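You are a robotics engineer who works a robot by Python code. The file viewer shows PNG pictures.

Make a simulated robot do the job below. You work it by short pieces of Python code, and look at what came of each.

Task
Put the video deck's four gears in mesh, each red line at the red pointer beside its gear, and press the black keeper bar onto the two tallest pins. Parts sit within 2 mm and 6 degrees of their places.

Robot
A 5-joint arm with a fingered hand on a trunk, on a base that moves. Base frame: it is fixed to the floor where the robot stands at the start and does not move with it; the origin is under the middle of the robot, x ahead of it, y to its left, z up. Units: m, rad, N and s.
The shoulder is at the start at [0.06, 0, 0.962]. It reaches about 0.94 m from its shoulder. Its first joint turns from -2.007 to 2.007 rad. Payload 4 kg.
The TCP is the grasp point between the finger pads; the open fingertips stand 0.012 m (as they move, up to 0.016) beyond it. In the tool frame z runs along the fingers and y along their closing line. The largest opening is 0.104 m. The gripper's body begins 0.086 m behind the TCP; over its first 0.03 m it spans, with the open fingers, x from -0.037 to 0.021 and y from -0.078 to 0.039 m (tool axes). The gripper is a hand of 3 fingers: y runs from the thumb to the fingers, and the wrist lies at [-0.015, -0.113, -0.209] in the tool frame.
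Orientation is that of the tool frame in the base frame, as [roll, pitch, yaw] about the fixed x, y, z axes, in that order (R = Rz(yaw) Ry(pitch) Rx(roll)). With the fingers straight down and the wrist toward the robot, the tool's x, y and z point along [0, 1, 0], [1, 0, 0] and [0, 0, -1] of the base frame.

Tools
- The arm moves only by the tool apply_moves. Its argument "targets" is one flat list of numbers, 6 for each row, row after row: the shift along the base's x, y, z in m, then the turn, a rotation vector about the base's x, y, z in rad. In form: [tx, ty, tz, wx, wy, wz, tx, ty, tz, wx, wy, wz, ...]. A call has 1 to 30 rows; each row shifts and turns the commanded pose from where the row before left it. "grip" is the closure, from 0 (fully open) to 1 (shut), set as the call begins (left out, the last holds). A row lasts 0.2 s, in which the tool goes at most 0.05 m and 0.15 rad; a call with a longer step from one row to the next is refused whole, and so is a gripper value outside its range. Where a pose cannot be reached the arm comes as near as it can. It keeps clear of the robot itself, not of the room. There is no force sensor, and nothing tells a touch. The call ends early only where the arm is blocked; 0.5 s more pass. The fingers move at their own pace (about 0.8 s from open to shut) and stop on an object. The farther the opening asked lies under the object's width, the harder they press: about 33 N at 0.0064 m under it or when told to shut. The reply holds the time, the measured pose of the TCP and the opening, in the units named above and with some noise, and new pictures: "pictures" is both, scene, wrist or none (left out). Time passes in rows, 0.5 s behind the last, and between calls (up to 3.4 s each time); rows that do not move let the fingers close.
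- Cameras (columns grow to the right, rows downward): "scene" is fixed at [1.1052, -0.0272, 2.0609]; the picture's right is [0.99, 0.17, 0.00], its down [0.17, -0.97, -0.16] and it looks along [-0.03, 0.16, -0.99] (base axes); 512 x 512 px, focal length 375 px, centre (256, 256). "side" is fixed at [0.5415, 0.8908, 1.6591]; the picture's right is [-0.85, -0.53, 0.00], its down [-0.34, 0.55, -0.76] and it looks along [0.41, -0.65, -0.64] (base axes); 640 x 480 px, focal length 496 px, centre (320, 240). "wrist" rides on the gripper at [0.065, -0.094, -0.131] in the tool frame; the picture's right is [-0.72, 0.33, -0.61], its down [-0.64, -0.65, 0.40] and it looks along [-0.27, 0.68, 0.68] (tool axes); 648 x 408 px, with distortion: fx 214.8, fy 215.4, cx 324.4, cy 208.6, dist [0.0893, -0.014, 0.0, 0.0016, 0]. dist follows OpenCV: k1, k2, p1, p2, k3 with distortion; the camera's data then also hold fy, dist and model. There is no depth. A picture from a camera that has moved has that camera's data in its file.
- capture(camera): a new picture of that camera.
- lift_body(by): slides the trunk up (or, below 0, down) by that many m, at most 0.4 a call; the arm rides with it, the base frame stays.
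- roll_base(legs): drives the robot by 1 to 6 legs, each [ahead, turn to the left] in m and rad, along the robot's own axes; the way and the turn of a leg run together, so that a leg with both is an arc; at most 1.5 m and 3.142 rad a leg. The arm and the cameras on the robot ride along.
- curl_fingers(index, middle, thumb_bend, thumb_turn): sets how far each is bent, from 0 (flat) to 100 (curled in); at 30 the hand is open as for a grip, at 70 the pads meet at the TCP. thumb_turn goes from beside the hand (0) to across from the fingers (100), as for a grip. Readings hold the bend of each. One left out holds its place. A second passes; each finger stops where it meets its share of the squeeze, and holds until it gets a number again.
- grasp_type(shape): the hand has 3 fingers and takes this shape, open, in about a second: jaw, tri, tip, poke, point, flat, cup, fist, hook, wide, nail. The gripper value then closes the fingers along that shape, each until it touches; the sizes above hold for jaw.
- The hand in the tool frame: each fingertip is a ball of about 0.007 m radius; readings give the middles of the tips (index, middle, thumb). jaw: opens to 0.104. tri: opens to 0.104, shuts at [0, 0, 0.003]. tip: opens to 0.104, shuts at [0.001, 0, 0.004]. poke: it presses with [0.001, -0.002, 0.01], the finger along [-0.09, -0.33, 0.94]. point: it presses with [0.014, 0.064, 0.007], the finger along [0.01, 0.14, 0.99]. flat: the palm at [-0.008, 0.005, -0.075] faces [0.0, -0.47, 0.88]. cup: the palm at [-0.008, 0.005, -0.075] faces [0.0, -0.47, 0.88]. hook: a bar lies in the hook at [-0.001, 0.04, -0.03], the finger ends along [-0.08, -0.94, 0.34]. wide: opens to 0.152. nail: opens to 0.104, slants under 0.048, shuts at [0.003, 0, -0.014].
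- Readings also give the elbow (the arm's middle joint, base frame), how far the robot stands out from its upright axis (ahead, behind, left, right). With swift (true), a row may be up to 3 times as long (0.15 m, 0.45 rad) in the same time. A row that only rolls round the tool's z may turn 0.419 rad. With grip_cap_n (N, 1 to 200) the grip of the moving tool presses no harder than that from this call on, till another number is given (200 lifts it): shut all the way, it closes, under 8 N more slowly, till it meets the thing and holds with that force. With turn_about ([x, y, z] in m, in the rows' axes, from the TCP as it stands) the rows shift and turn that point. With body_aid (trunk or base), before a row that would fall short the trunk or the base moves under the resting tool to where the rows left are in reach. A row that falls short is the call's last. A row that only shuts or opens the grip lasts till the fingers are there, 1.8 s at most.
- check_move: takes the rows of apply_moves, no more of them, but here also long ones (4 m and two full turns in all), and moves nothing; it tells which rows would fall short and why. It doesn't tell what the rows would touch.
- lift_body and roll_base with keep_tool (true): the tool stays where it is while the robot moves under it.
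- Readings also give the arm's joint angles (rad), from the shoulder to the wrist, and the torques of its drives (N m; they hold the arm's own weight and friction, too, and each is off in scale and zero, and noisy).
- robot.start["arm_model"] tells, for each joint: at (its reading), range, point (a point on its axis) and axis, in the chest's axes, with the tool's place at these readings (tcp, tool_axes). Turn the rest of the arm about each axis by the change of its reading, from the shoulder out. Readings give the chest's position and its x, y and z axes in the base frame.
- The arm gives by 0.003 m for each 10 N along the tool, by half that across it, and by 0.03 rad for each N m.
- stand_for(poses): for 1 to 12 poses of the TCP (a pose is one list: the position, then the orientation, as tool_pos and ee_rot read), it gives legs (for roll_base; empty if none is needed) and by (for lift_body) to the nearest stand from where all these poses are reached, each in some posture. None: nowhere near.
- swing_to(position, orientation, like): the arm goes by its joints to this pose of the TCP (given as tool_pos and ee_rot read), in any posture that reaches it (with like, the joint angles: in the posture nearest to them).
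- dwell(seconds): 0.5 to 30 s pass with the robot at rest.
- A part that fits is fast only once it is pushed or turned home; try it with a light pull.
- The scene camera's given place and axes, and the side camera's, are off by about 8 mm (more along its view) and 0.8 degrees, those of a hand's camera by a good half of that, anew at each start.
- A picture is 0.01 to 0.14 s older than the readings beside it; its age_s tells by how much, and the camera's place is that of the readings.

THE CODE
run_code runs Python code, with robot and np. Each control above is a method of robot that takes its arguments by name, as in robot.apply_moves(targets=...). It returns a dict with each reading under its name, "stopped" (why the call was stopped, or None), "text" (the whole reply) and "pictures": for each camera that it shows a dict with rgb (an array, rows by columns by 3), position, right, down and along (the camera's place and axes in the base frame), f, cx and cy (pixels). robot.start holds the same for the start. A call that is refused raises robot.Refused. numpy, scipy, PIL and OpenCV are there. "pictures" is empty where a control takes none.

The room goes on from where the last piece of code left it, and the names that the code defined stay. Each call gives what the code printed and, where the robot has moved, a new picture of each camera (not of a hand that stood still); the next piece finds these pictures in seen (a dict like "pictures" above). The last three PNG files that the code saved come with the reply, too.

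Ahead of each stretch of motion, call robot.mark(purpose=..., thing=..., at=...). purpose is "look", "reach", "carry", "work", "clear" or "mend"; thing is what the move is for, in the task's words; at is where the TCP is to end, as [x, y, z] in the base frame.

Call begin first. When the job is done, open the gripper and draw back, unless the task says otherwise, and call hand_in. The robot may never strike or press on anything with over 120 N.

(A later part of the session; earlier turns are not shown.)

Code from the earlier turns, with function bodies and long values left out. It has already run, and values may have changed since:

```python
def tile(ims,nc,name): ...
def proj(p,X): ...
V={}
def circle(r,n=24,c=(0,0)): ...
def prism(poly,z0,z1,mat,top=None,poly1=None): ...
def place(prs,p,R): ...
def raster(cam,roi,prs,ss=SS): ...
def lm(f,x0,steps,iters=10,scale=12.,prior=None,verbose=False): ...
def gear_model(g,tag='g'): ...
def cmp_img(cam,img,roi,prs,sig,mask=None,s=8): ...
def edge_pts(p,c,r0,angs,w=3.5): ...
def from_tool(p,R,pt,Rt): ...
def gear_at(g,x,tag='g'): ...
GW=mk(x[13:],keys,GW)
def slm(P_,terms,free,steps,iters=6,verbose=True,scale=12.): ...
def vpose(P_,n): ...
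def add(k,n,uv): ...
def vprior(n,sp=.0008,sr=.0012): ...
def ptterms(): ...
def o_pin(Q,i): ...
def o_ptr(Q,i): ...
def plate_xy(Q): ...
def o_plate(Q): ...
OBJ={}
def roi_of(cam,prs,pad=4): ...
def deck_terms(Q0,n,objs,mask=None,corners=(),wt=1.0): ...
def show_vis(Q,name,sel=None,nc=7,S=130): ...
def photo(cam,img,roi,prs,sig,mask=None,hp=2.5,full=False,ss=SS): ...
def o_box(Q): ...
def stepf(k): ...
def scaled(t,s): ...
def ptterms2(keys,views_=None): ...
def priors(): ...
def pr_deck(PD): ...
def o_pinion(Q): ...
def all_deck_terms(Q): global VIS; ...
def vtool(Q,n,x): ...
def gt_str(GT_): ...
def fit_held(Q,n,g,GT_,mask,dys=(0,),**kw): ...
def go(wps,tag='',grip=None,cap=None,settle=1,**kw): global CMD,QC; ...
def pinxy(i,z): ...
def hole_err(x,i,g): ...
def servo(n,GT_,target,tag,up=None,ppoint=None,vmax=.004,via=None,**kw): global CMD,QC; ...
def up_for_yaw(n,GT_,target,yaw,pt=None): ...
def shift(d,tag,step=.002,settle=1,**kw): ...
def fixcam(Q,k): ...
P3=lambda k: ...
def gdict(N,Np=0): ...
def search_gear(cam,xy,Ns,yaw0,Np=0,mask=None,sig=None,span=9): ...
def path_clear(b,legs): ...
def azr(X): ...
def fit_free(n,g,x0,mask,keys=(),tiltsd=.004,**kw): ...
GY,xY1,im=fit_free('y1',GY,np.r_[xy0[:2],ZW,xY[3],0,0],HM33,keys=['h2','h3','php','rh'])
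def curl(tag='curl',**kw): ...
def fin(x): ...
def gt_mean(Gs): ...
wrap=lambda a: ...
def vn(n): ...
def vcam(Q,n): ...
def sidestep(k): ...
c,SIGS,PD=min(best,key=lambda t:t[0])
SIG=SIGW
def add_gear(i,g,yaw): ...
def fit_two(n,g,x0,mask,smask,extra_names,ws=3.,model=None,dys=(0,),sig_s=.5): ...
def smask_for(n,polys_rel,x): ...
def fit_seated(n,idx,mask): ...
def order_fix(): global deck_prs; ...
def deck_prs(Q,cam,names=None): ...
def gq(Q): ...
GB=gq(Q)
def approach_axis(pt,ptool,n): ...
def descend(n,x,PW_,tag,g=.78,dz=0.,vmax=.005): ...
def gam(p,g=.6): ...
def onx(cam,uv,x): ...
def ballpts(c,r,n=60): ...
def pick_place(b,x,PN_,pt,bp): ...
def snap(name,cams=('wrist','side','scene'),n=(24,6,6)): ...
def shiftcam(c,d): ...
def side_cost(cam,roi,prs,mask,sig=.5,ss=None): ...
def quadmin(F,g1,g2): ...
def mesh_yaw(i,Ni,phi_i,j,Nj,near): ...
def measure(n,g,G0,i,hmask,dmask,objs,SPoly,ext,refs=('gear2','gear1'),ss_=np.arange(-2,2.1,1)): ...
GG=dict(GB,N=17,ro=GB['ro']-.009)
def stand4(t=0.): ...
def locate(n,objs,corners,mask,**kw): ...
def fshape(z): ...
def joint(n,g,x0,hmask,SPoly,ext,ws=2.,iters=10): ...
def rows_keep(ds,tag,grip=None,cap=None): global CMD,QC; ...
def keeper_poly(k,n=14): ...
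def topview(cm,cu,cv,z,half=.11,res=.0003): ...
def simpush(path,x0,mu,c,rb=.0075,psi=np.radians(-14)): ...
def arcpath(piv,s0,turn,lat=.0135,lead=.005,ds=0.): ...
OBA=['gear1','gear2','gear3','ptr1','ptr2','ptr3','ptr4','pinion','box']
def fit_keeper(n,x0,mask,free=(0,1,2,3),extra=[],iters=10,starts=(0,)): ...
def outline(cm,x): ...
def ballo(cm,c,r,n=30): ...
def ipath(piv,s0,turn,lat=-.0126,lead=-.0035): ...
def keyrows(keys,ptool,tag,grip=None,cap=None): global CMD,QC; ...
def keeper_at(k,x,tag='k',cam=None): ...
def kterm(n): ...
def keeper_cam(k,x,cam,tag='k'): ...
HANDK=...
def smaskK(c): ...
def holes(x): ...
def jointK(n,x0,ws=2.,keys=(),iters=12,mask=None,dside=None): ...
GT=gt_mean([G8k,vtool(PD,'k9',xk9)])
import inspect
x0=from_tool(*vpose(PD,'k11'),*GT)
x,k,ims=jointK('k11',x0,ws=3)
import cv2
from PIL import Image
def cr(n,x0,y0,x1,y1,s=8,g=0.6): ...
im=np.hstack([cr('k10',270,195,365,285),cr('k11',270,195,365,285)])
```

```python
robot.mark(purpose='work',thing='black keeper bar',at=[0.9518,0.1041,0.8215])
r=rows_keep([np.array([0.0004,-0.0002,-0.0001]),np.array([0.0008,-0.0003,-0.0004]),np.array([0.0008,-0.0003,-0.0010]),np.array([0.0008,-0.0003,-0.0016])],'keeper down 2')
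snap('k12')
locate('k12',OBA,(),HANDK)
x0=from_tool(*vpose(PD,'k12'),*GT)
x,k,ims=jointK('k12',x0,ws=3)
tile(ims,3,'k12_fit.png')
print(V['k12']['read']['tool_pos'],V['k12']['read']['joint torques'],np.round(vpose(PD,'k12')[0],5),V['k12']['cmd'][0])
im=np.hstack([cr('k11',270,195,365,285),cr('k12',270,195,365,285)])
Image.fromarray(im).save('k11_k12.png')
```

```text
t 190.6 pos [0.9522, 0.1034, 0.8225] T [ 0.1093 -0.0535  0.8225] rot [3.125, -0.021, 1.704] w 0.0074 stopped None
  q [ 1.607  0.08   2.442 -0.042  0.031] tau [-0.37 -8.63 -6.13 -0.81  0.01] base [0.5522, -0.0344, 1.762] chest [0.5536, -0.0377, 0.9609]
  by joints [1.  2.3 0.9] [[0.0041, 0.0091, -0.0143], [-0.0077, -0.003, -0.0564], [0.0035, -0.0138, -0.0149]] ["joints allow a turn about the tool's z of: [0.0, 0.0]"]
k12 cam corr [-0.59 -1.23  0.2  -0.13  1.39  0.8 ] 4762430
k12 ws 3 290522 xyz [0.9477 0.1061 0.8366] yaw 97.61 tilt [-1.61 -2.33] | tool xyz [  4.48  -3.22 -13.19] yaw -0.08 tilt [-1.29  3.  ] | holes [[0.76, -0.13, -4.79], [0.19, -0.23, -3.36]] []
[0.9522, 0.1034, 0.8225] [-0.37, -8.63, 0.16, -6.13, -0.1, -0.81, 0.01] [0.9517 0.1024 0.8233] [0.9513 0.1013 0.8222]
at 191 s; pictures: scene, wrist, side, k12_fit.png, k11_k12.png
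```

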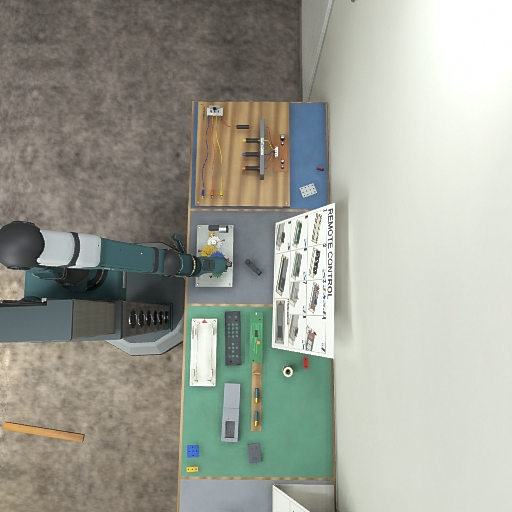

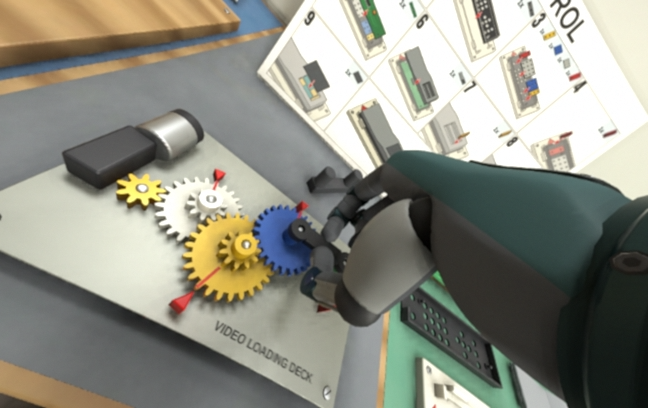

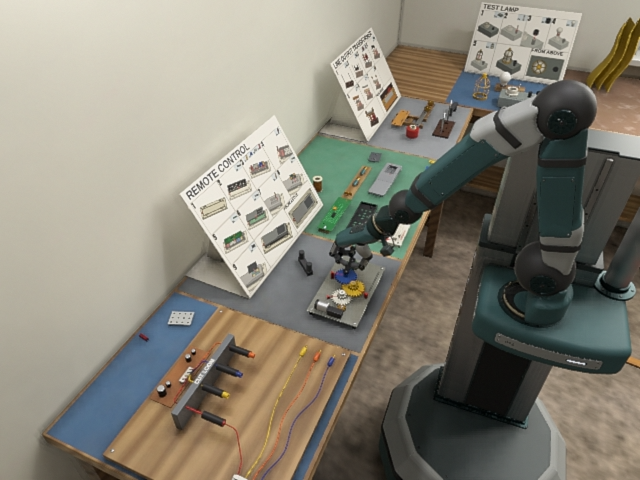

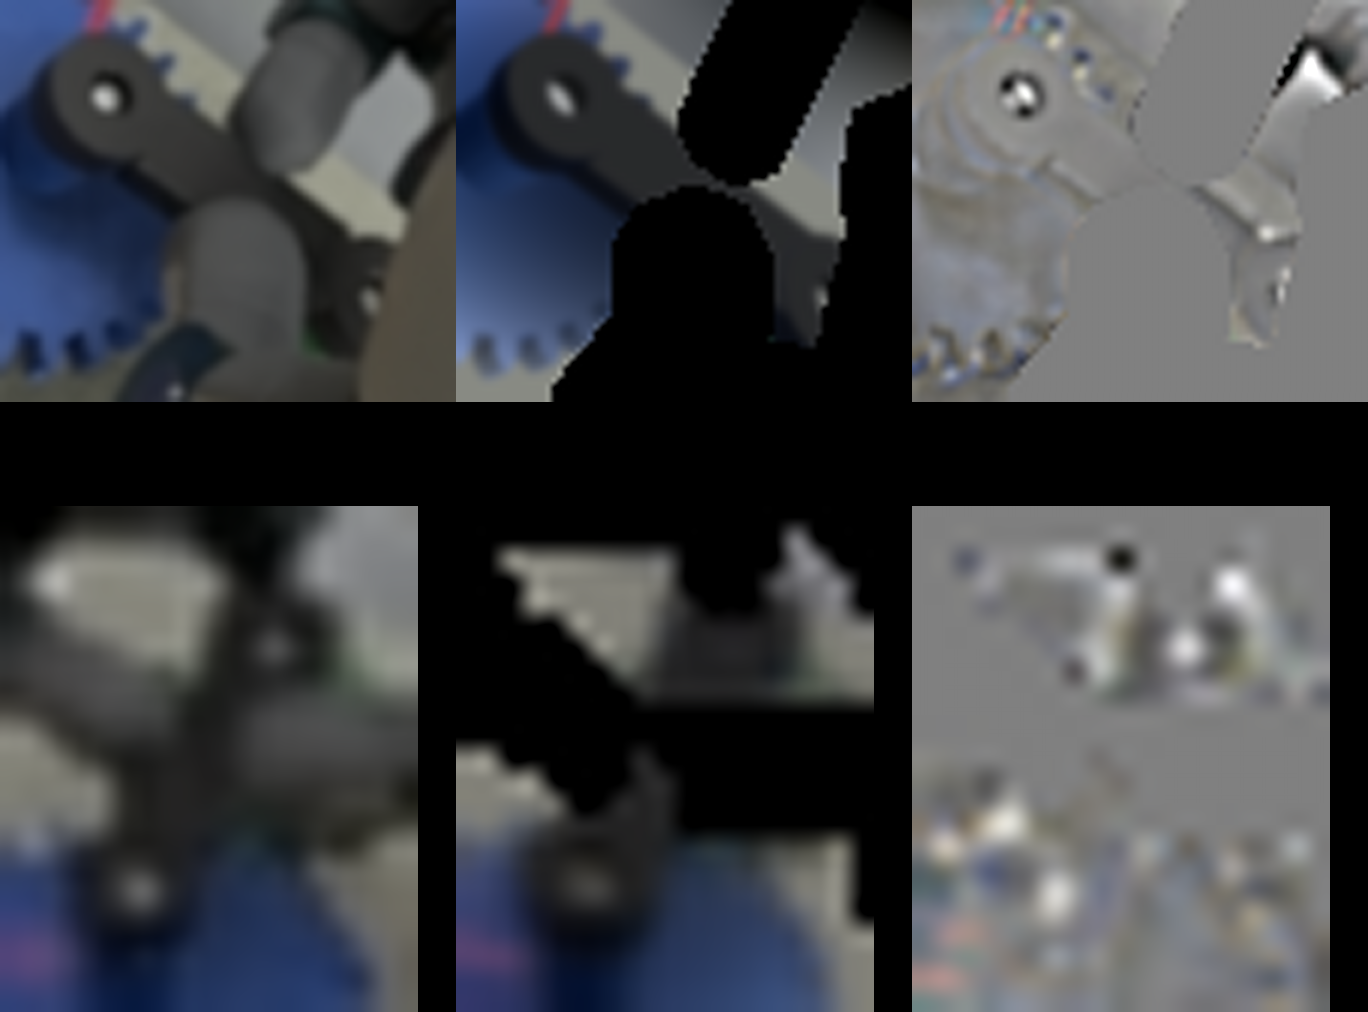

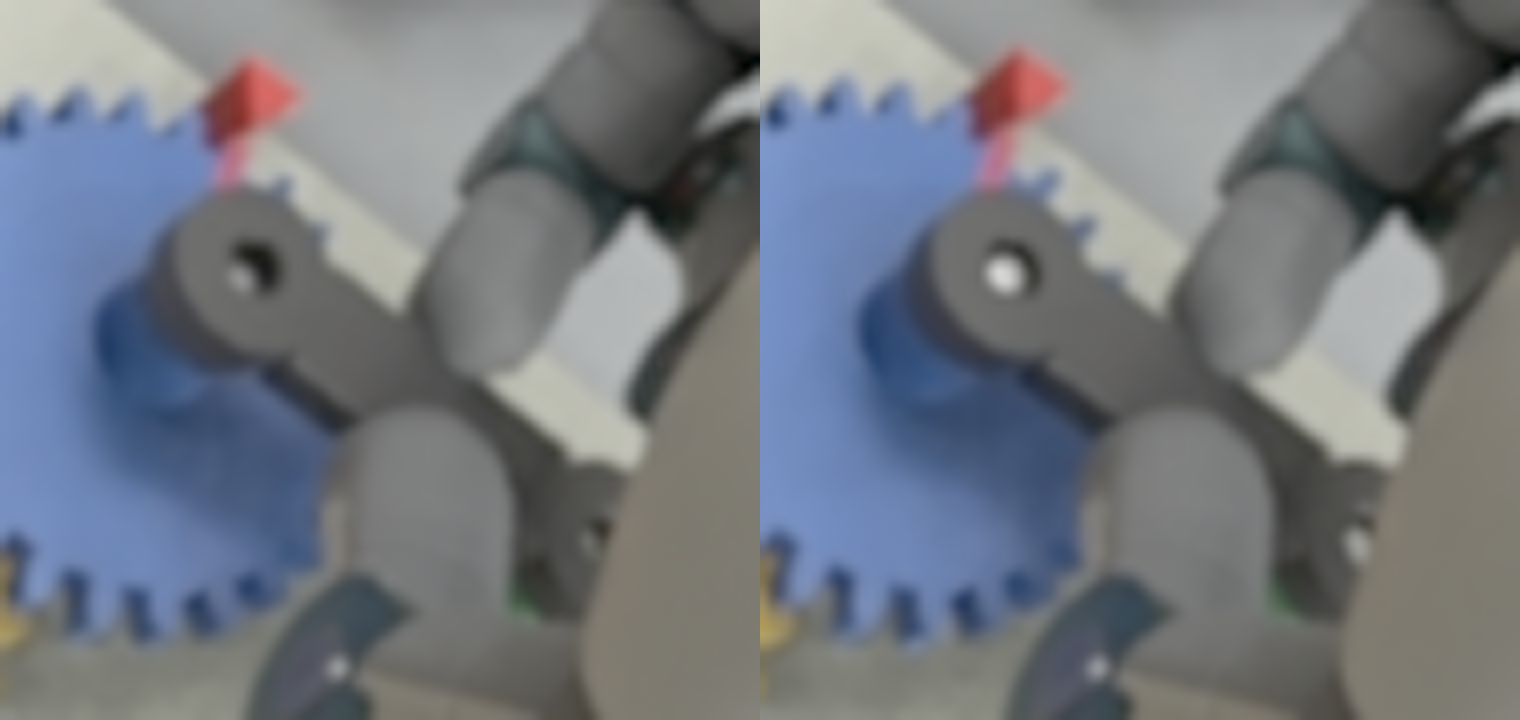

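```python
robot.mark(purpose='work',thing='black keeper bar',at=[0.9520,0.1035,0.8180])
r=rows_keep([np.array([-0.0001,0,-0.001]),np.array([-0.0002,0,-0.002]),np.array([-0.0002,0,-0.003]),np.array([-0.0002,0,-0.004]),np.array([-0.0002,0,-0.0048])],'keeper down 3')
snap('k13')
locate('k13',OBA,(),HANDK)
x0=from_tool(*vpose(PD,'k13'),*GT)
x,k,ims=jointK('k13',x0,ws=3)
tile(ims,3,'k13_fit.png')
print(V['k13']['read']['tool_pos'],V['k13']['read']['joint torques'],np.round(vpose(PD,'k13')[0],5),V['k13']['cmd'][0])
im=np.hstack([cr('k12',270,195,365,285),cr('k13',270,195,365,285)])
Image.fromarray(im).save('k12_k13.png')
```

```text
t 191.7 pos [0.9512, 0.1036, 0.8187] T [ 0.1083 -0.0531  0.8187] rot [3.125, -0.021, 1.704] w 0.0082 stopped None
  q [ 1.609  0.091  2.443 -0.054  0.03 ] tau [-0.12 -7.15 -4.34 -0.07 -0.09] base [0.5522, -0.0344, 1.762] chest [0.5534, -0.0376, 0.961]
  by joints [1.8 1.5 2.2] [[0.0041, 0.0091, -0.0143], [-0.0077, -0.003, -0.0564], [0.0035, -0.014, -0.015]] ["joints allow a turn about the tool's z of: [0.0, 0.0]"]
k13 cam corr [-1.18 -0.99  0.49  1.89  0.1   1.53] 4879481
k13 ws 3 318029 xyz [0.9477 0.106  0.8336] yaw 97.74 tilt [ 0.26 -4.87] | tool xyz [  4.96  -3.18 -13.52] yaw 0.11 tilt [-3.97  1.55] | holes [[0.92, -0.04, -7.14], [0.47, -0.15, -6.84]] []
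[0.9512, 0.1036, 0.8187] [-0.12, -7.15, 0.17, -4.34, -0.1, -0.07, -0.09] [0.9517 0.1018 0.8201] [0.9511 0.1013 0.8174]
at 192 s; pictures: scene, wrist, side, k13_fit.png, k12_k13.png
```

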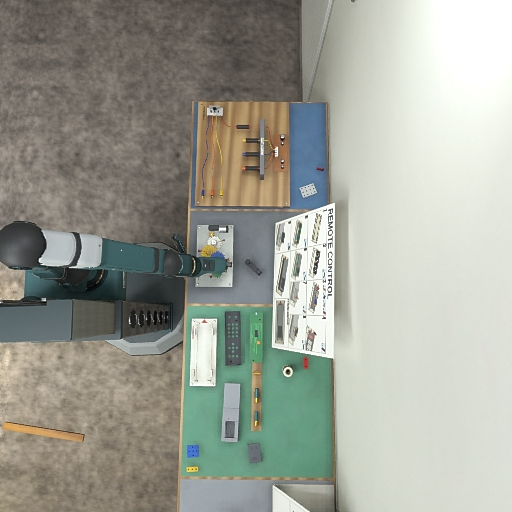

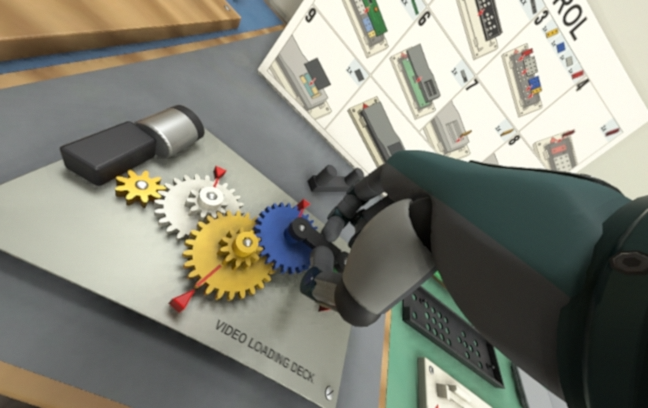

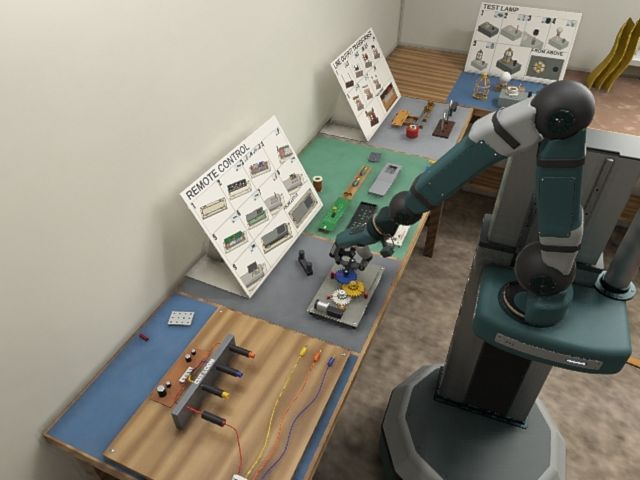

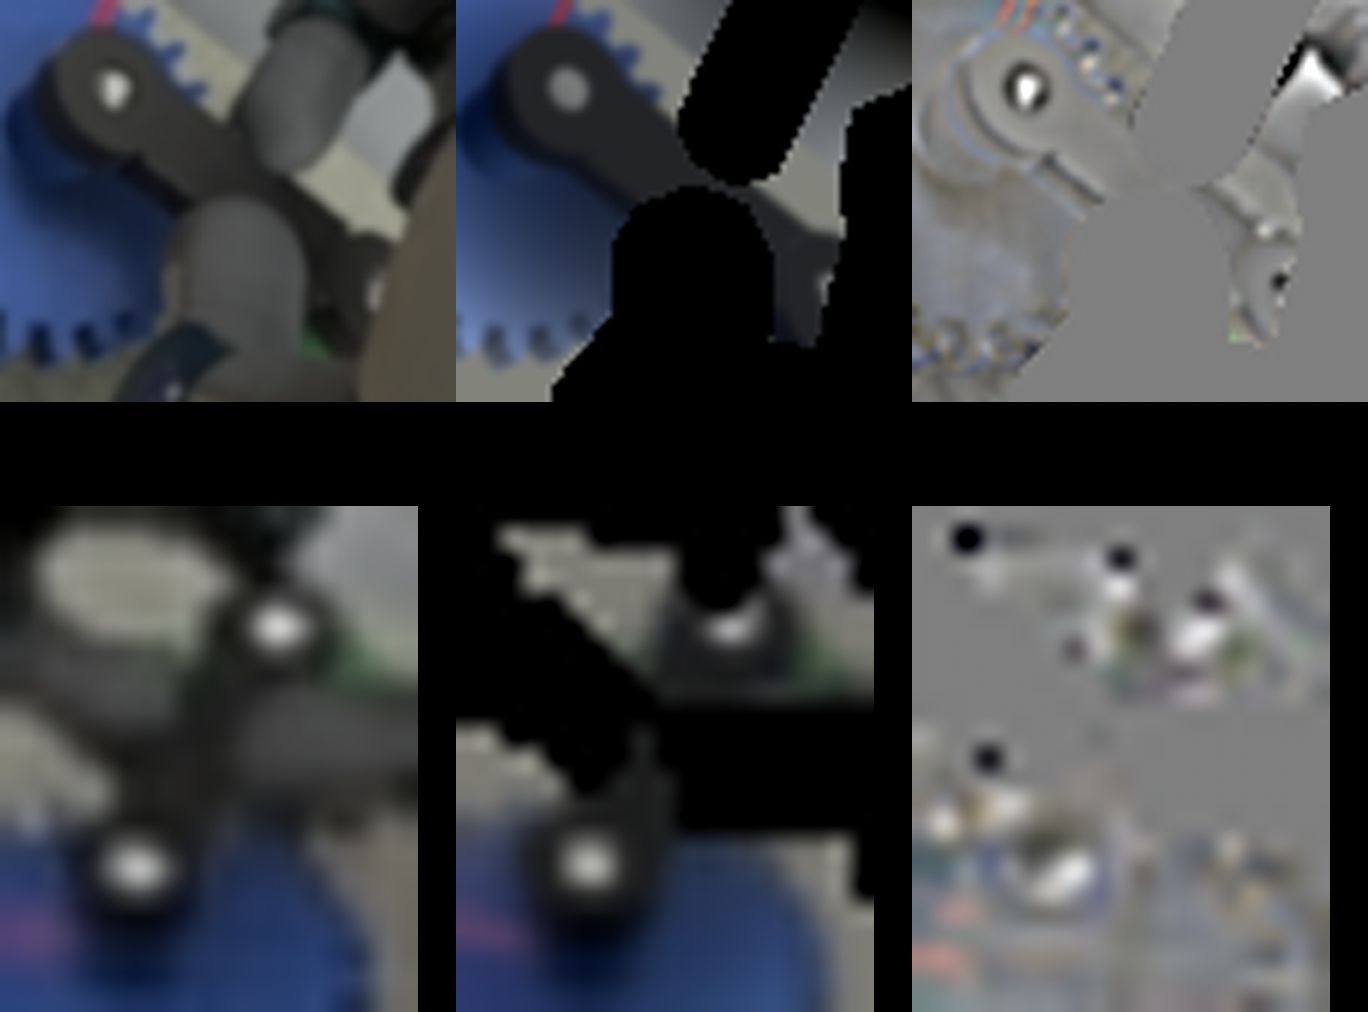

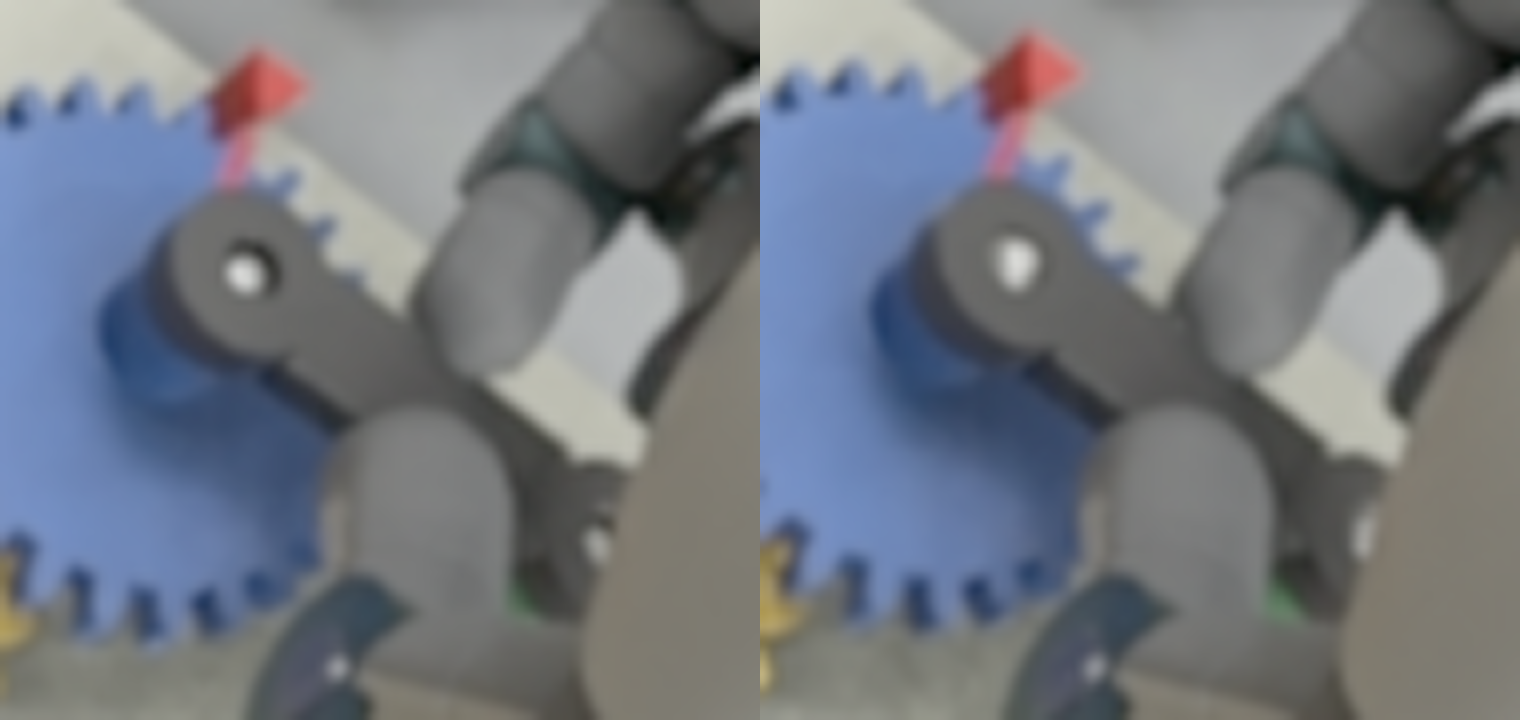

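```python
robot.mark(purpose='work',thing='black keeper bar',at=[0.9515,0.1035,0.8165])
r=rows_keep([np.array([0,0,0.0]),np.array([0,0,-0.0003]),np.array([0,0,-0.0012]),np.array([0,0,-0.0022]),np.array([0,0,-0.0032]),np.array([0,0,-0.0040])],'keeper press 1',grip=1.0,cap=25)
snap('k14')
locate('k14',OBA,(),HANDK)
x0=from_tool(*vpose(PD,'k14'),*GT)
x,k,ims=jointK('k14',x0,ws=3)
tile(ims,3,'k14_fit.png')
print(V['k14']['read']['tool_pos'],V['k14']['read']['joint torques'],np.round(vpose(PD,'k14')[0],5),V['k14']['cmd'][0])
im=np.hstack([cr('k13',270,195,365,285),cr('k14',270,195,365,285)])
Image.fromarray(im).save('k13_k14.png')
```

```text
t 193.1 pos [0.9516, 0.1038, 0.8182] T [ 0.1088 -0.053   0.8182] rot [3.118, -0.019, 1.707] w 0.0075 stopped None
  q [ 1.607  0.094  2.447 -0.066  0.03 ] tau [-2.16 -3.96 -3.09  0.2   0.16] base [0.5522, -0.0345, 1.76] chest [0.5532, -0.0369, 0.9626]
  by joints [1.8 2.3 4.9] [[0.0041, 0.0091, -0.0143], [-0.0076, -0.0018, -0.0582], [0.0041, -0.0133, -0.0156]] ["joints allow a turn about the tool's z of: [0.0, 0.0]"]
k14 cam corr [-0.56 -1.66  0.74  4.08 -1.18  2.39] 4851364
k14 ws 3 309046 xyz [0.9475 0.1062 0.8336] yaw 97.77 tilt [ 0.35 -5.08] | tool xyz [  5.14  -3.83 -14.5 ] yaw -0.03 tilt [-3.81  1.62] | holes [[0.74, 0.15, -7.15], [0.31, 0.05, -6.89]] []
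[0.9516, 0.1038, 0.8182] [-2.16, -3.96, 0.02, -3.09, -0.13, 0.2, 0.16] [0.9523 0.102  0.8191] [0.9511 0.1013 0.8134]
at 193 s; pictures: scene, wrist, side, k14_fit.png, k13_k14.png
```

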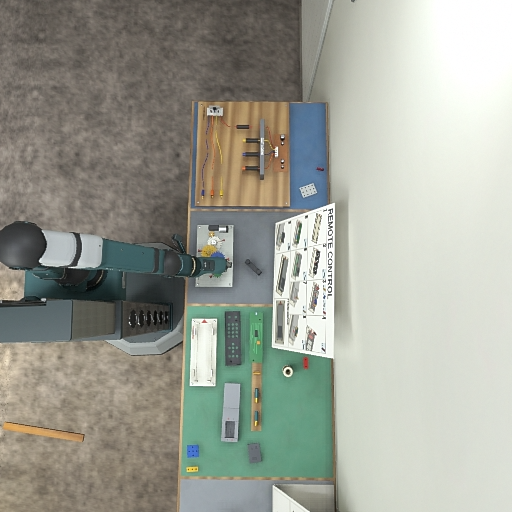

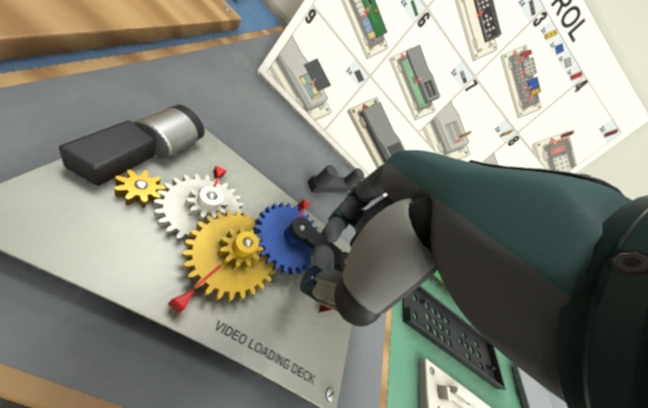

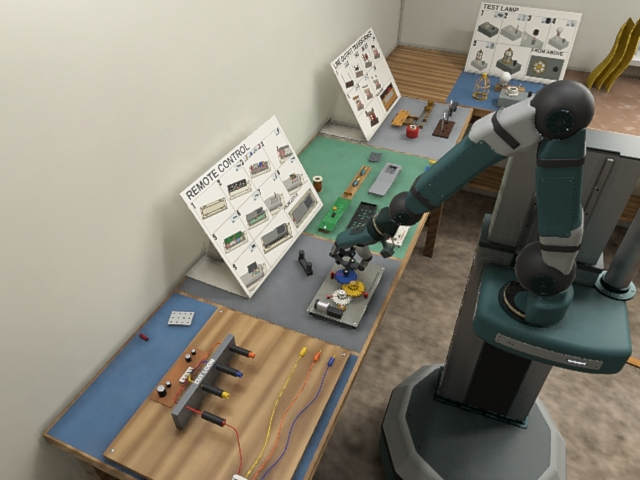

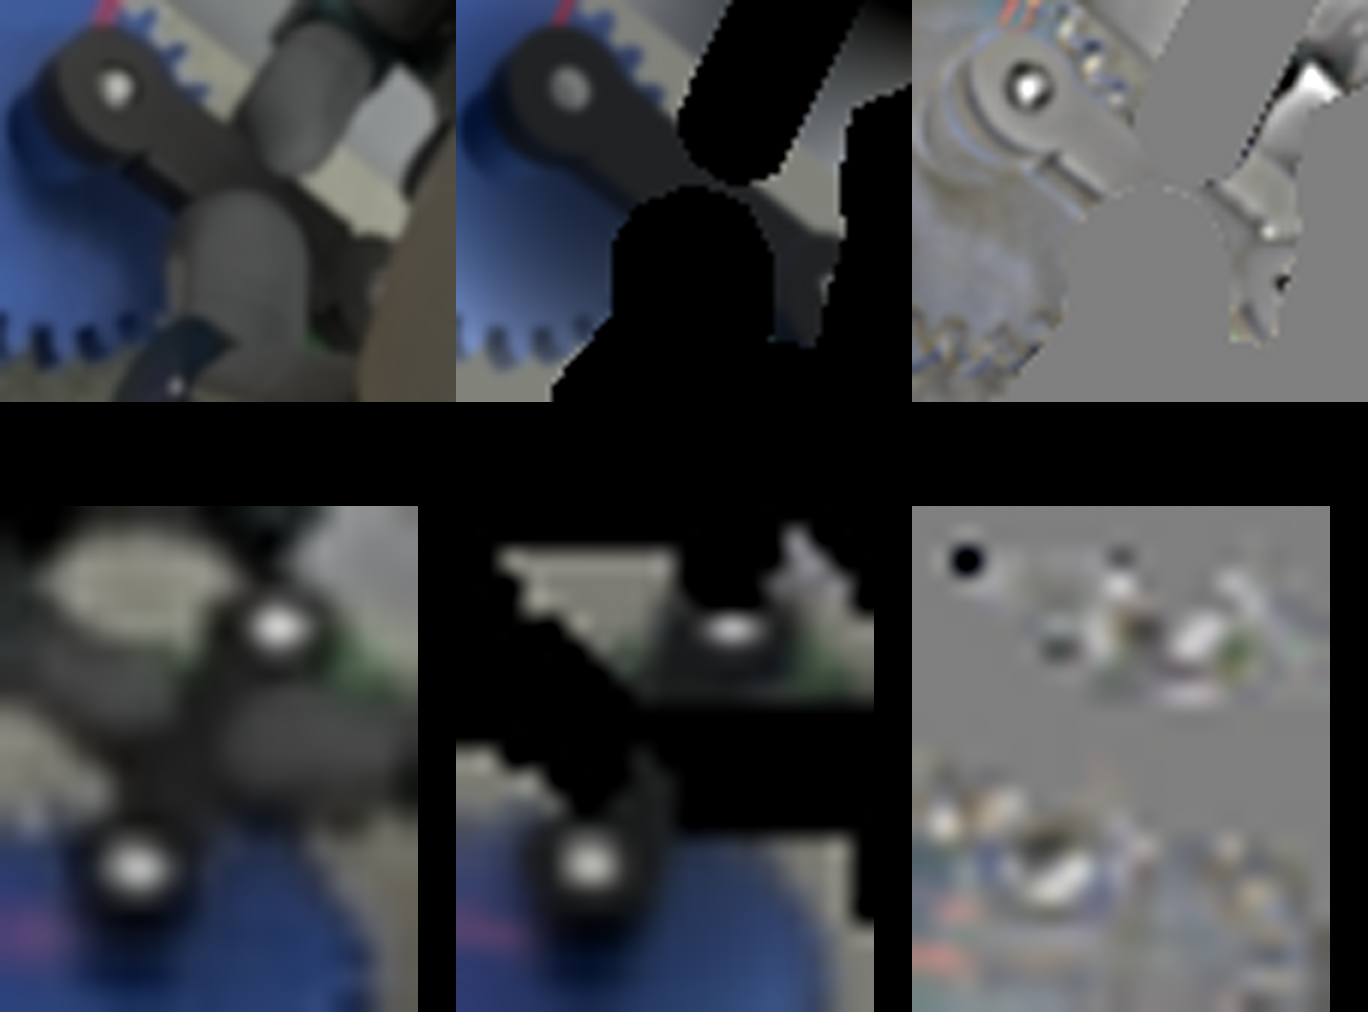

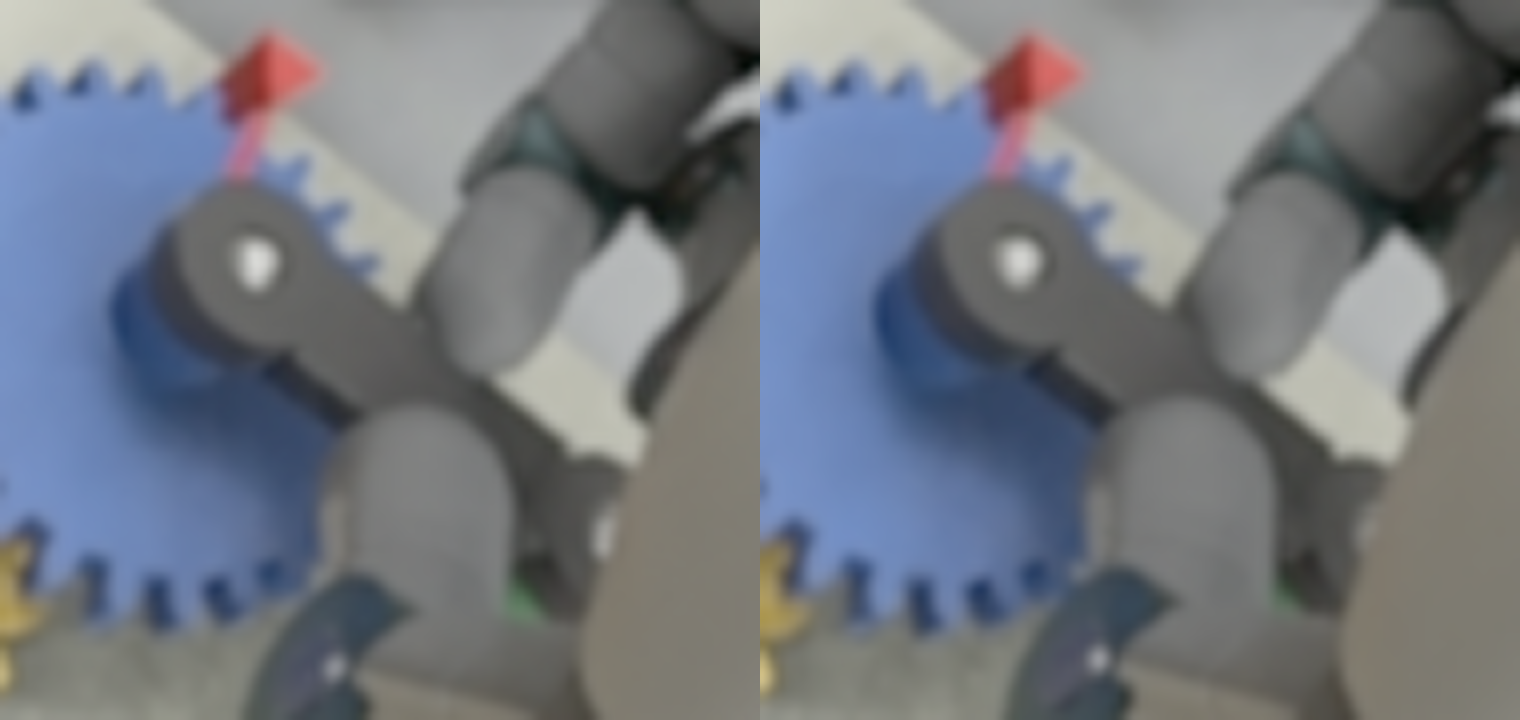

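```python
im=np.vstack([cr('k14',180,175,340,290,s=8,g=0.6),])
Image.fromarray(im).save('k14_wide.png')
print(type(OBJ), list(OBJ.keys()) if hasattr(OBJ,'keys') else len(OBJ))
for k_ in OBJ: 
    o=OBJ[k_]; print(k_, type(o), (len(o) if hasattr(o,'__len__') else ''))
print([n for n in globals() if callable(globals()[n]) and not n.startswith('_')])
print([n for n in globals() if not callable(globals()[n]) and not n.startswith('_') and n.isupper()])
```

```text
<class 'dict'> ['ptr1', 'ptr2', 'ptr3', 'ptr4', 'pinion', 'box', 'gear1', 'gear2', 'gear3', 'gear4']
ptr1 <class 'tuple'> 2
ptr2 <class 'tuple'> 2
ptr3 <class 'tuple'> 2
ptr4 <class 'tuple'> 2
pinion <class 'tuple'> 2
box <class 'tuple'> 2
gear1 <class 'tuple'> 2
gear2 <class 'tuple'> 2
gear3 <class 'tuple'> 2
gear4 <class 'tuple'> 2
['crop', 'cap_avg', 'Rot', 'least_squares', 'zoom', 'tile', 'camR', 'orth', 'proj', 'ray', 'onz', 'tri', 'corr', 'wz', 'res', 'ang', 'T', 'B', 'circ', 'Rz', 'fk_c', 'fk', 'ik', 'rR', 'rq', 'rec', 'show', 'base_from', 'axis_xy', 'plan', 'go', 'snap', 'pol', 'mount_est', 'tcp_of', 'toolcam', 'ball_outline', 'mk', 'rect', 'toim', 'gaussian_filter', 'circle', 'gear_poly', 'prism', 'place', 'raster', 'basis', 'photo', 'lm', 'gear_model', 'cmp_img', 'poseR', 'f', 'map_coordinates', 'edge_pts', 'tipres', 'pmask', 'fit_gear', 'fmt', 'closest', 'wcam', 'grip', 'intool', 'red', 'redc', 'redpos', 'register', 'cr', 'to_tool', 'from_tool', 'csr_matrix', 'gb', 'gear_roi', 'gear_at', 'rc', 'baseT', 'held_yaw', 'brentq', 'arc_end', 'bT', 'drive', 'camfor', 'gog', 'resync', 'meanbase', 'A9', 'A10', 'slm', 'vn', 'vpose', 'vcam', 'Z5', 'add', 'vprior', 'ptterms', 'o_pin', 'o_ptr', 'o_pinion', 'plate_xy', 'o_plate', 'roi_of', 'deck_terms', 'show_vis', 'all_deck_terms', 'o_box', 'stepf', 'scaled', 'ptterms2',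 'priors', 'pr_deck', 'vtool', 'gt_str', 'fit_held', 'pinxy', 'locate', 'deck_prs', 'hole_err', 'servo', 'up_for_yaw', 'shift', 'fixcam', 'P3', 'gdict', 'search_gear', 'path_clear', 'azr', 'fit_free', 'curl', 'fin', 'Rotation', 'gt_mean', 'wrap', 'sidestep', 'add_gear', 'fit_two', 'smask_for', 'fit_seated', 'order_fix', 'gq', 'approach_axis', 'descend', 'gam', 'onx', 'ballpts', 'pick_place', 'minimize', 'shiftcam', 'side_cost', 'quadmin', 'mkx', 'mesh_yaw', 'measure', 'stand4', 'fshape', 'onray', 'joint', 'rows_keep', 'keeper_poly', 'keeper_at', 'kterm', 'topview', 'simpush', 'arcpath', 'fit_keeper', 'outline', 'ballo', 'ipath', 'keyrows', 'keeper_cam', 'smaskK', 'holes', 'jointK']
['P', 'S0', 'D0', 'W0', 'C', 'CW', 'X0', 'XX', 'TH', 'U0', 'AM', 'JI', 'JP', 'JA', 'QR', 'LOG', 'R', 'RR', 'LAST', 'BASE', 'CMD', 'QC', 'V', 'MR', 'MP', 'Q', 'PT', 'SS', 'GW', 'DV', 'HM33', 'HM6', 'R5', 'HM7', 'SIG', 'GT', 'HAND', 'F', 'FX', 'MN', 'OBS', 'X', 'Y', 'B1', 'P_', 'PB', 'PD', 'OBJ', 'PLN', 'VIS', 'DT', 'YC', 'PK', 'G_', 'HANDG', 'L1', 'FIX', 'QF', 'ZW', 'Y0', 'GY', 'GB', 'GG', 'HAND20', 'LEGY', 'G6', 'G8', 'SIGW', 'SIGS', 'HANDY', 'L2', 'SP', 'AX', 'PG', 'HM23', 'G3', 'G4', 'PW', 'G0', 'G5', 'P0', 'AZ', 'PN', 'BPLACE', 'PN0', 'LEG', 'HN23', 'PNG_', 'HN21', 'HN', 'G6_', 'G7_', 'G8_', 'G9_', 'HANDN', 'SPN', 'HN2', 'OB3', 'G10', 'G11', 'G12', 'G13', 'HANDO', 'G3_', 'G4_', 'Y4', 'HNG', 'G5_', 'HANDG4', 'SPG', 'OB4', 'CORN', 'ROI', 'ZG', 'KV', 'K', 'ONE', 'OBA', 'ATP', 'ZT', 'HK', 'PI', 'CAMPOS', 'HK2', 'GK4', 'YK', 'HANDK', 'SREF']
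at 193 s; pictures: k14_wide.png
```

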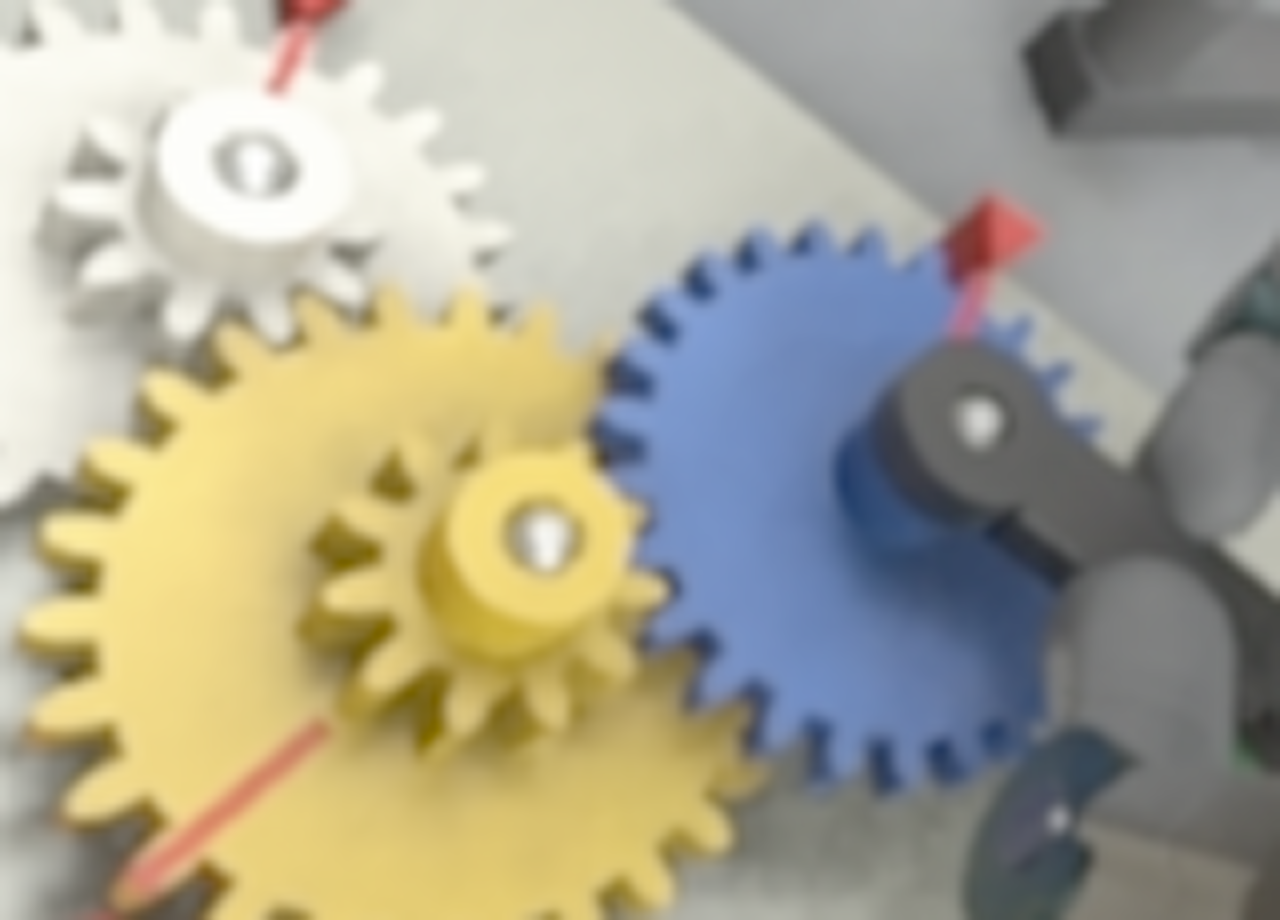

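```python
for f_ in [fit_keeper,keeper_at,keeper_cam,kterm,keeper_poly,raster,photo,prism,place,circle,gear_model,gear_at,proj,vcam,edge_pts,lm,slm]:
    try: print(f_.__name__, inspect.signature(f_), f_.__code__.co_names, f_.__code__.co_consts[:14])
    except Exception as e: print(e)
print('GB',GB); print('GG',GG); print('GY',GY); print('GW',GW)
```

```text
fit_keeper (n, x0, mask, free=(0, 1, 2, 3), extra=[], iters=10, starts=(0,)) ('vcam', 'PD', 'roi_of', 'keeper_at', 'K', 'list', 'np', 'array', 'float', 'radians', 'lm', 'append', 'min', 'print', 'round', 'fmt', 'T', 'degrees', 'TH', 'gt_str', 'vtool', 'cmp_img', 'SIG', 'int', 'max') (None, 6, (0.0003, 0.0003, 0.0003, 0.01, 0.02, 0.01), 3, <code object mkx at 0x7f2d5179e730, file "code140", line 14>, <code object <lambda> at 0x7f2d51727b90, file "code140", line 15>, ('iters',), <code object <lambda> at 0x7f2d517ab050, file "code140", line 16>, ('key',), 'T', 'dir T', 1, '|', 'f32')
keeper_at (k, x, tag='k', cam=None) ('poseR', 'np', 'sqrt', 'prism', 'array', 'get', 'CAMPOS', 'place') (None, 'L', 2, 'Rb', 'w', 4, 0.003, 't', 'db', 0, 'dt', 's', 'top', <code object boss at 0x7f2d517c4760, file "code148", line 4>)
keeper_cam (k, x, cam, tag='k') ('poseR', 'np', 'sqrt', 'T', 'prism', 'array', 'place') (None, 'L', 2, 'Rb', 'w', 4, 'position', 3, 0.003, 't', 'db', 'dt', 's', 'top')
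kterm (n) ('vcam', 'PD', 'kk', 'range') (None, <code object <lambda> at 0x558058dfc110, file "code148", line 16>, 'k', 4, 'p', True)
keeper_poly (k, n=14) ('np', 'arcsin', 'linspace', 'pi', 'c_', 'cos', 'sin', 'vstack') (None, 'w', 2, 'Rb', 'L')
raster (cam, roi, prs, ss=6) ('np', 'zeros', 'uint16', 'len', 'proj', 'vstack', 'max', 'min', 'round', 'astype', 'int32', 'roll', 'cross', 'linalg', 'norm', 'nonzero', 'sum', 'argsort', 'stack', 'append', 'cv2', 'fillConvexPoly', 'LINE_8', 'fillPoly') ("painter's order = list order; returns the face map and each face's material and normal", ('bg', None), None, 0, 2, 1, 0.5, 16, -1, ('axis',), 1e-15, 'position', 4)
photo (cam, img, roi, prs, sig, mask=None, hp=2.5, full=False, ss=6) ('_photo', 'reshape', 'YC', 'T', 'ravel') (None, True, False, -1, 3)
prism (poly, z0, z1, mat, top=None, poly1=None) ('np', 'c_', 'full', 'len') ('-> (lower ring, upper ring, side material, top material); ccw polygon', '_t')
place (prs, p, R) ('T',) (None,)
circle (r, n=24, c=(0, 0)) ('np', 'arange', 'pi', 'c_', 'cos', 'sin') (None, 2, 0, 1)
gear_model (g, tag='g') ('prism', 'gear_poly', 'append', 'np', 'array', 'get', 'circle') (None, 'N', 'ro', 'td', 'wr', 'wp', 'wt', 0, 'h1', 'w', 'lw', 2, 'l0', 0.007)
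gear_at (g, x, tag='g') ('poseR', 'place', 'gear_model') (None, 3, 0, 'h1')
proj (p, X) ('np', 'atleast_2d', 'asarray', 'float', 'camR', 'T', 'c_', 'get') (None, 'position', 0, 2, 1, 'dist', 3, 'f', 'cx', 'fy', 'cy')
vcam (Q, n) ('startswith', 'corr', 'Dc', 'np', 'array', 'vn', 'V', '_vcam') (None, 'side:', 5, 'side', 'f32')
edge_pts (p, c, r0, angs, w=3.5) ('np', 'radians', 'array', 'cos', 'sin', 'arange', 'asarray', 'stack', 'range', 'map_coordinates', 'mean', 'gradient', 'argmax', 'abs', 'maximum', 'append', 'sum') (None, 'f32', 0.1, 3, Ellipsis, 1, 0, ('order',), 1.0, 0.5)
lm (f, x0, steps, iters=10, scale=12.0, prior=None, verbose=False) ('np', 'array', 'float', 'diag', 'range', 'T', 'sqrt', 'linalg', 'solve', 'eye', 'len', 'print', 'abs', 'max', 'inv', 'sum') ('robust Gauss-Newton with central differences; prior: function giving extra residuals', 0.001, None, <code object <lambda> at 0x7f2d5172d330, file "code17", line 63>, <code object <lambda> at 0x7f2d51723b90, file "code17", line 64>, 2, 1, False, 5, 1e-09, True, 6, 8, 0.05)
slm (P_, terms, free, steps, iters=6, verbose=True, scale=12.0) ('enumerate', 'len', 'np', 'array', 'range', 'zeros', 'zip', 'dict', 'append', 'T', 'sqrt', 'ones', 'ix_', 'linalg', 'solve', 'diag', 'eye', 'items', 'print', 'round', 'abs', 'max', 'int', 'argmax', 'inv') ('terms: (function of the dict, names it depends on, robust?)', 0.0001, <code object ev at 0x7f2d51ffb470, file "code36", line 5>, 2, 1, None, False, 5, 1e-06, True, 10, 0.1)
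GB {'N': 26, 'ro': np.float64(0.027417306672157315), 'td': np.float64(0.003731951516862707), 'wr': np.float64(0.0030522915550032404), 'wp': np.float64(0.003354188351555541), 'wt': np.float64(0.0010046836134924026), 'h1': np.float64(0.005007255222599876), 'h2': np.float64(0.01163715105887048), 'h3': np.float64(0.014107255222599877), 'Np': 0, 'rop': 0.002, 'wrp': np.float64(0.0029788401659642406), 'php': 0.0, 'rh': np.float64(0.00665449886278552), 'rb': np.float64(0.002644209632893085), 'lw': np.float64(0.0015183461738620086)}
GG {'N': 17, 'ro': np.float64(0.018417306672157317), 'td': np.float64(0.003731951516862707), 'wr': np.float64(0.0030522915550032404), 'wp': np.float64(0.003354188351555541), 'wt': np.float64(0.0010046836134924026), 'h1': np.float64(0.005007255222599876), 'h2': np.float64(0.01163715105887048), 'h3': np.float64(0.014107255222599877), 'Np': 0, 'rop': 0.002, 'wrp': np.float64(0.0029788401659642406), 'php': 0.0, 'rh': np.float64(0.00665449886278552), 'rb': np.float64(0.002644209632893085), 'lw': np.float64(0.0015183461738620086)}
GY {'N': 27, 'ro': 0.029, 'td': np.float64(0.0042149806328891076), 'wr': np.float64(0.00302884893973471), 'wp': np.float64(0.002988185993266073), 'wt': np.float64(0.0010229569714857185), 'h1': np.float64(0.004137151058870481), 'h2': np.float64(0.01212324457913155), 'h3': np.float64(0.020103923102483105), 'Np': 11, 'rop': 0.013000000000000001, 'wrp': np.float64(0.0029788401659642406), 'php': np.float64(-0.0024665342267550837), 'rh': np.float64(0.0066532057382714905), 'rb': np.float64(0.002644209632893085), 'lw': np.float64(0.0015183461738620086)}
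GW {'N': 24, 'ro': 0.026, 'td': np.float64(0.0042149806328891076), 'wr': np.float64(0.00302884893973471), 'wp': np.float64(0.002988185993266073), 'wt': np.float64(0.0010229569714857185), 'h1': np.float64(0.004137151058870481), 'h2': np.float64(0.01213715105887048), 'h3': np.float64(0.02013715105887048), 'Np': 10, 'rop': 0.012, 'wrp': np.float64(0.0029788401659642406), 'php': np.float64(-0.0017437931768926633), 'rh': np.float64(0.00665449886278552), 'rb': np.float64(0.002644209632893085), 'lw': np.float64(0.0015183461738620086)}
at 193 s; pictures: none, as the robot has not moved
```

```python
print(SIG, type(OBA), OBA if not hasattr(OBA,'keys') else list(OBA.keys()))
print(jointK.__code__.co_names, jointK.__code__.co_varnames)
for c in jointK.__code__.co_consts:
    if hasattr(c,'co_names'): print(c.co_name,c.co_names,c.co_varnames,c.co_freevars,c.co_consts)
import dis
dis.dis(jointK.__code__.co_consts[[i for i,c in enumerate(jointK.__code__.co_consts) if hasattr(c,'co_names')][0]])
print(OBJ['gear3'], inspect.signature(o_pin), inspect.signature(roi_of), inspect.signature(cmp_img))
```

```text
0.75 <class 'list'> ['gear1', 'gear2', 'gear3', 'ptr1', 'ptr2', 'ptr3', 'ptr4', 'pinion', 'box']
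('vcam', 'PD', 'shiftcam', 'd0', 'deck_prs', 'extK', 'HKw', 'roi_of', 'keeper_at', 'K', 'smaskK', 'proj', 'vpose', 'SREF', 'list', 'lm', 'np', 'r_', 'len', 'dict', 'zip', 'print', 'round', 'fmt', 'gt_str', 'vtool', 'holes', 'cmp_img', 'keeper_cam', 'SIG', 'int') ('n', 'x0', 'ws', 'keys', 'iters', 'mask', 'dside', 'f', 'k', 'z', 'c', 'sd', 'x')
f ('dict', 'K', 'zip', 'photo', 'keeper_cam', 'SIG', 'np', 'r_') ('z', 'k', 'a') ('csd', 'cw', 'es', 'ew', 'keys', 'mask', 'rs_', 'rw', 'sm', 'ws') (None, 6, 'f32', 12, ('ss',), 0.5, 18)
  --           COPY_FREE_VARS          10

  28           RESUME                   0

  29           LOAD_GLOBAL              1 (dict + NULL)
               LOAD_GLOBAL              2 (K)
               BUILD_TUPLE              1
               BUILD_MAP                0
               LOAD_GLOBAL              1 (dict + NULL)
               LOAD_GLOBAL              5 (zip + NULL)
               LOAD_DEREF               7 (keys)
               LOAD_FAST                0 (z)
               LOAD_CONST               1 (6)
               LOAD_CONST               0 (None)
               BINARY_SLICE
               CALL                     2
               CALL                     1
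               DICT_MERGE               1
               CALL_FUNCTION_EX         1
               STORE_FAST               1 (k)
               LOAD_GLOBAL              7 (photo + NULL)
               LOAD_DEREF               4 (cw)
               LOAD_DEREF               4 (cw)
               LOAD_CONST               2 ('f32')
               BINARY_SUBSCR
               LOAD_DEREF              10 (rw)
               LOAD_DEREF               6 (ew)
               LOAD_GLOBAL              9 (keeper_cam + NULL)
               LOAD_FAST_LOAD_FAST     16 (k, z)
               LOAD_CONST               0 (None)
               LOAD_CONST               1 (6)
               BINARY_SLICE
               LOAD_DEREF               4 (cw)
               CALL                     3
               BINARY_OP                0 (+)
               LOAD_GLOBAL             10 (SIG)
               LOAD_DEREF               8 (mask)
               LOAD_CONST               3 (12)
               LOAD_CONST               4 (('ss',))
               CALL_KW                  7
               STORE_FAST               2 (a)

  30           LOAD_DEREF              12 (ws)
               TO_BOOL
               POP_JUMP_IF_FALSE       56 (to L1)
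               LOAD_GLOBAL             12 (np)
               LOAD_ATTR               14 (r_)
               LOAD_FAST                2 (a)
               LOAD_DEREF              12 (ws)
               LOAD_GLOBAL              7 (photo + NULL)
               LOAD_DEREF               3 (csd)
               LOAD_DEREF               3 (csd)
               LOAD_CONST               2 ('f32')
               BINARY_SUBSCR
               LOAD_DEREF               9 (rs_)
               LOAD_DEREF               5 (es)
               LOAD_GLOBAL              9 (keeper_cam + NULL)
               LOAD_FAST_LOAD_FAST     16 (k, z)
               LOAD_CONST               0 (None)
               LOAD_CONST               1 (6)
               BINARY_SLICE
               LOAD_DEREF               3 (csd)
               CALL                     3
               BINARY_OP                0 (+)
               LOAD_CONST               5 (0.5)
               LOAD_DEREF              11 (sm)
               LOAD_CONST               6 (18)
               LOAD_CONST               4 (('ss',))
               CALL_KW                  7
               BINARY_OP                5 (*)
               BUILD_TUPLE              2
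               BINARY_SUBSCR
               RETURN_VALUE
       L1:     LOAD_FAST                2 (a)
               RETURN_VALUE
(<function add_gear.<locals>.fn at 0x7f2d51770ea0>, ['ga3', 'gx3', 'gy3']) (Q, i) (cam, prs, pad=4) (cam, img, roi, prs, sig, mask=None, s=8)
at 193 s; pictures: none, as the robot has not moved
```

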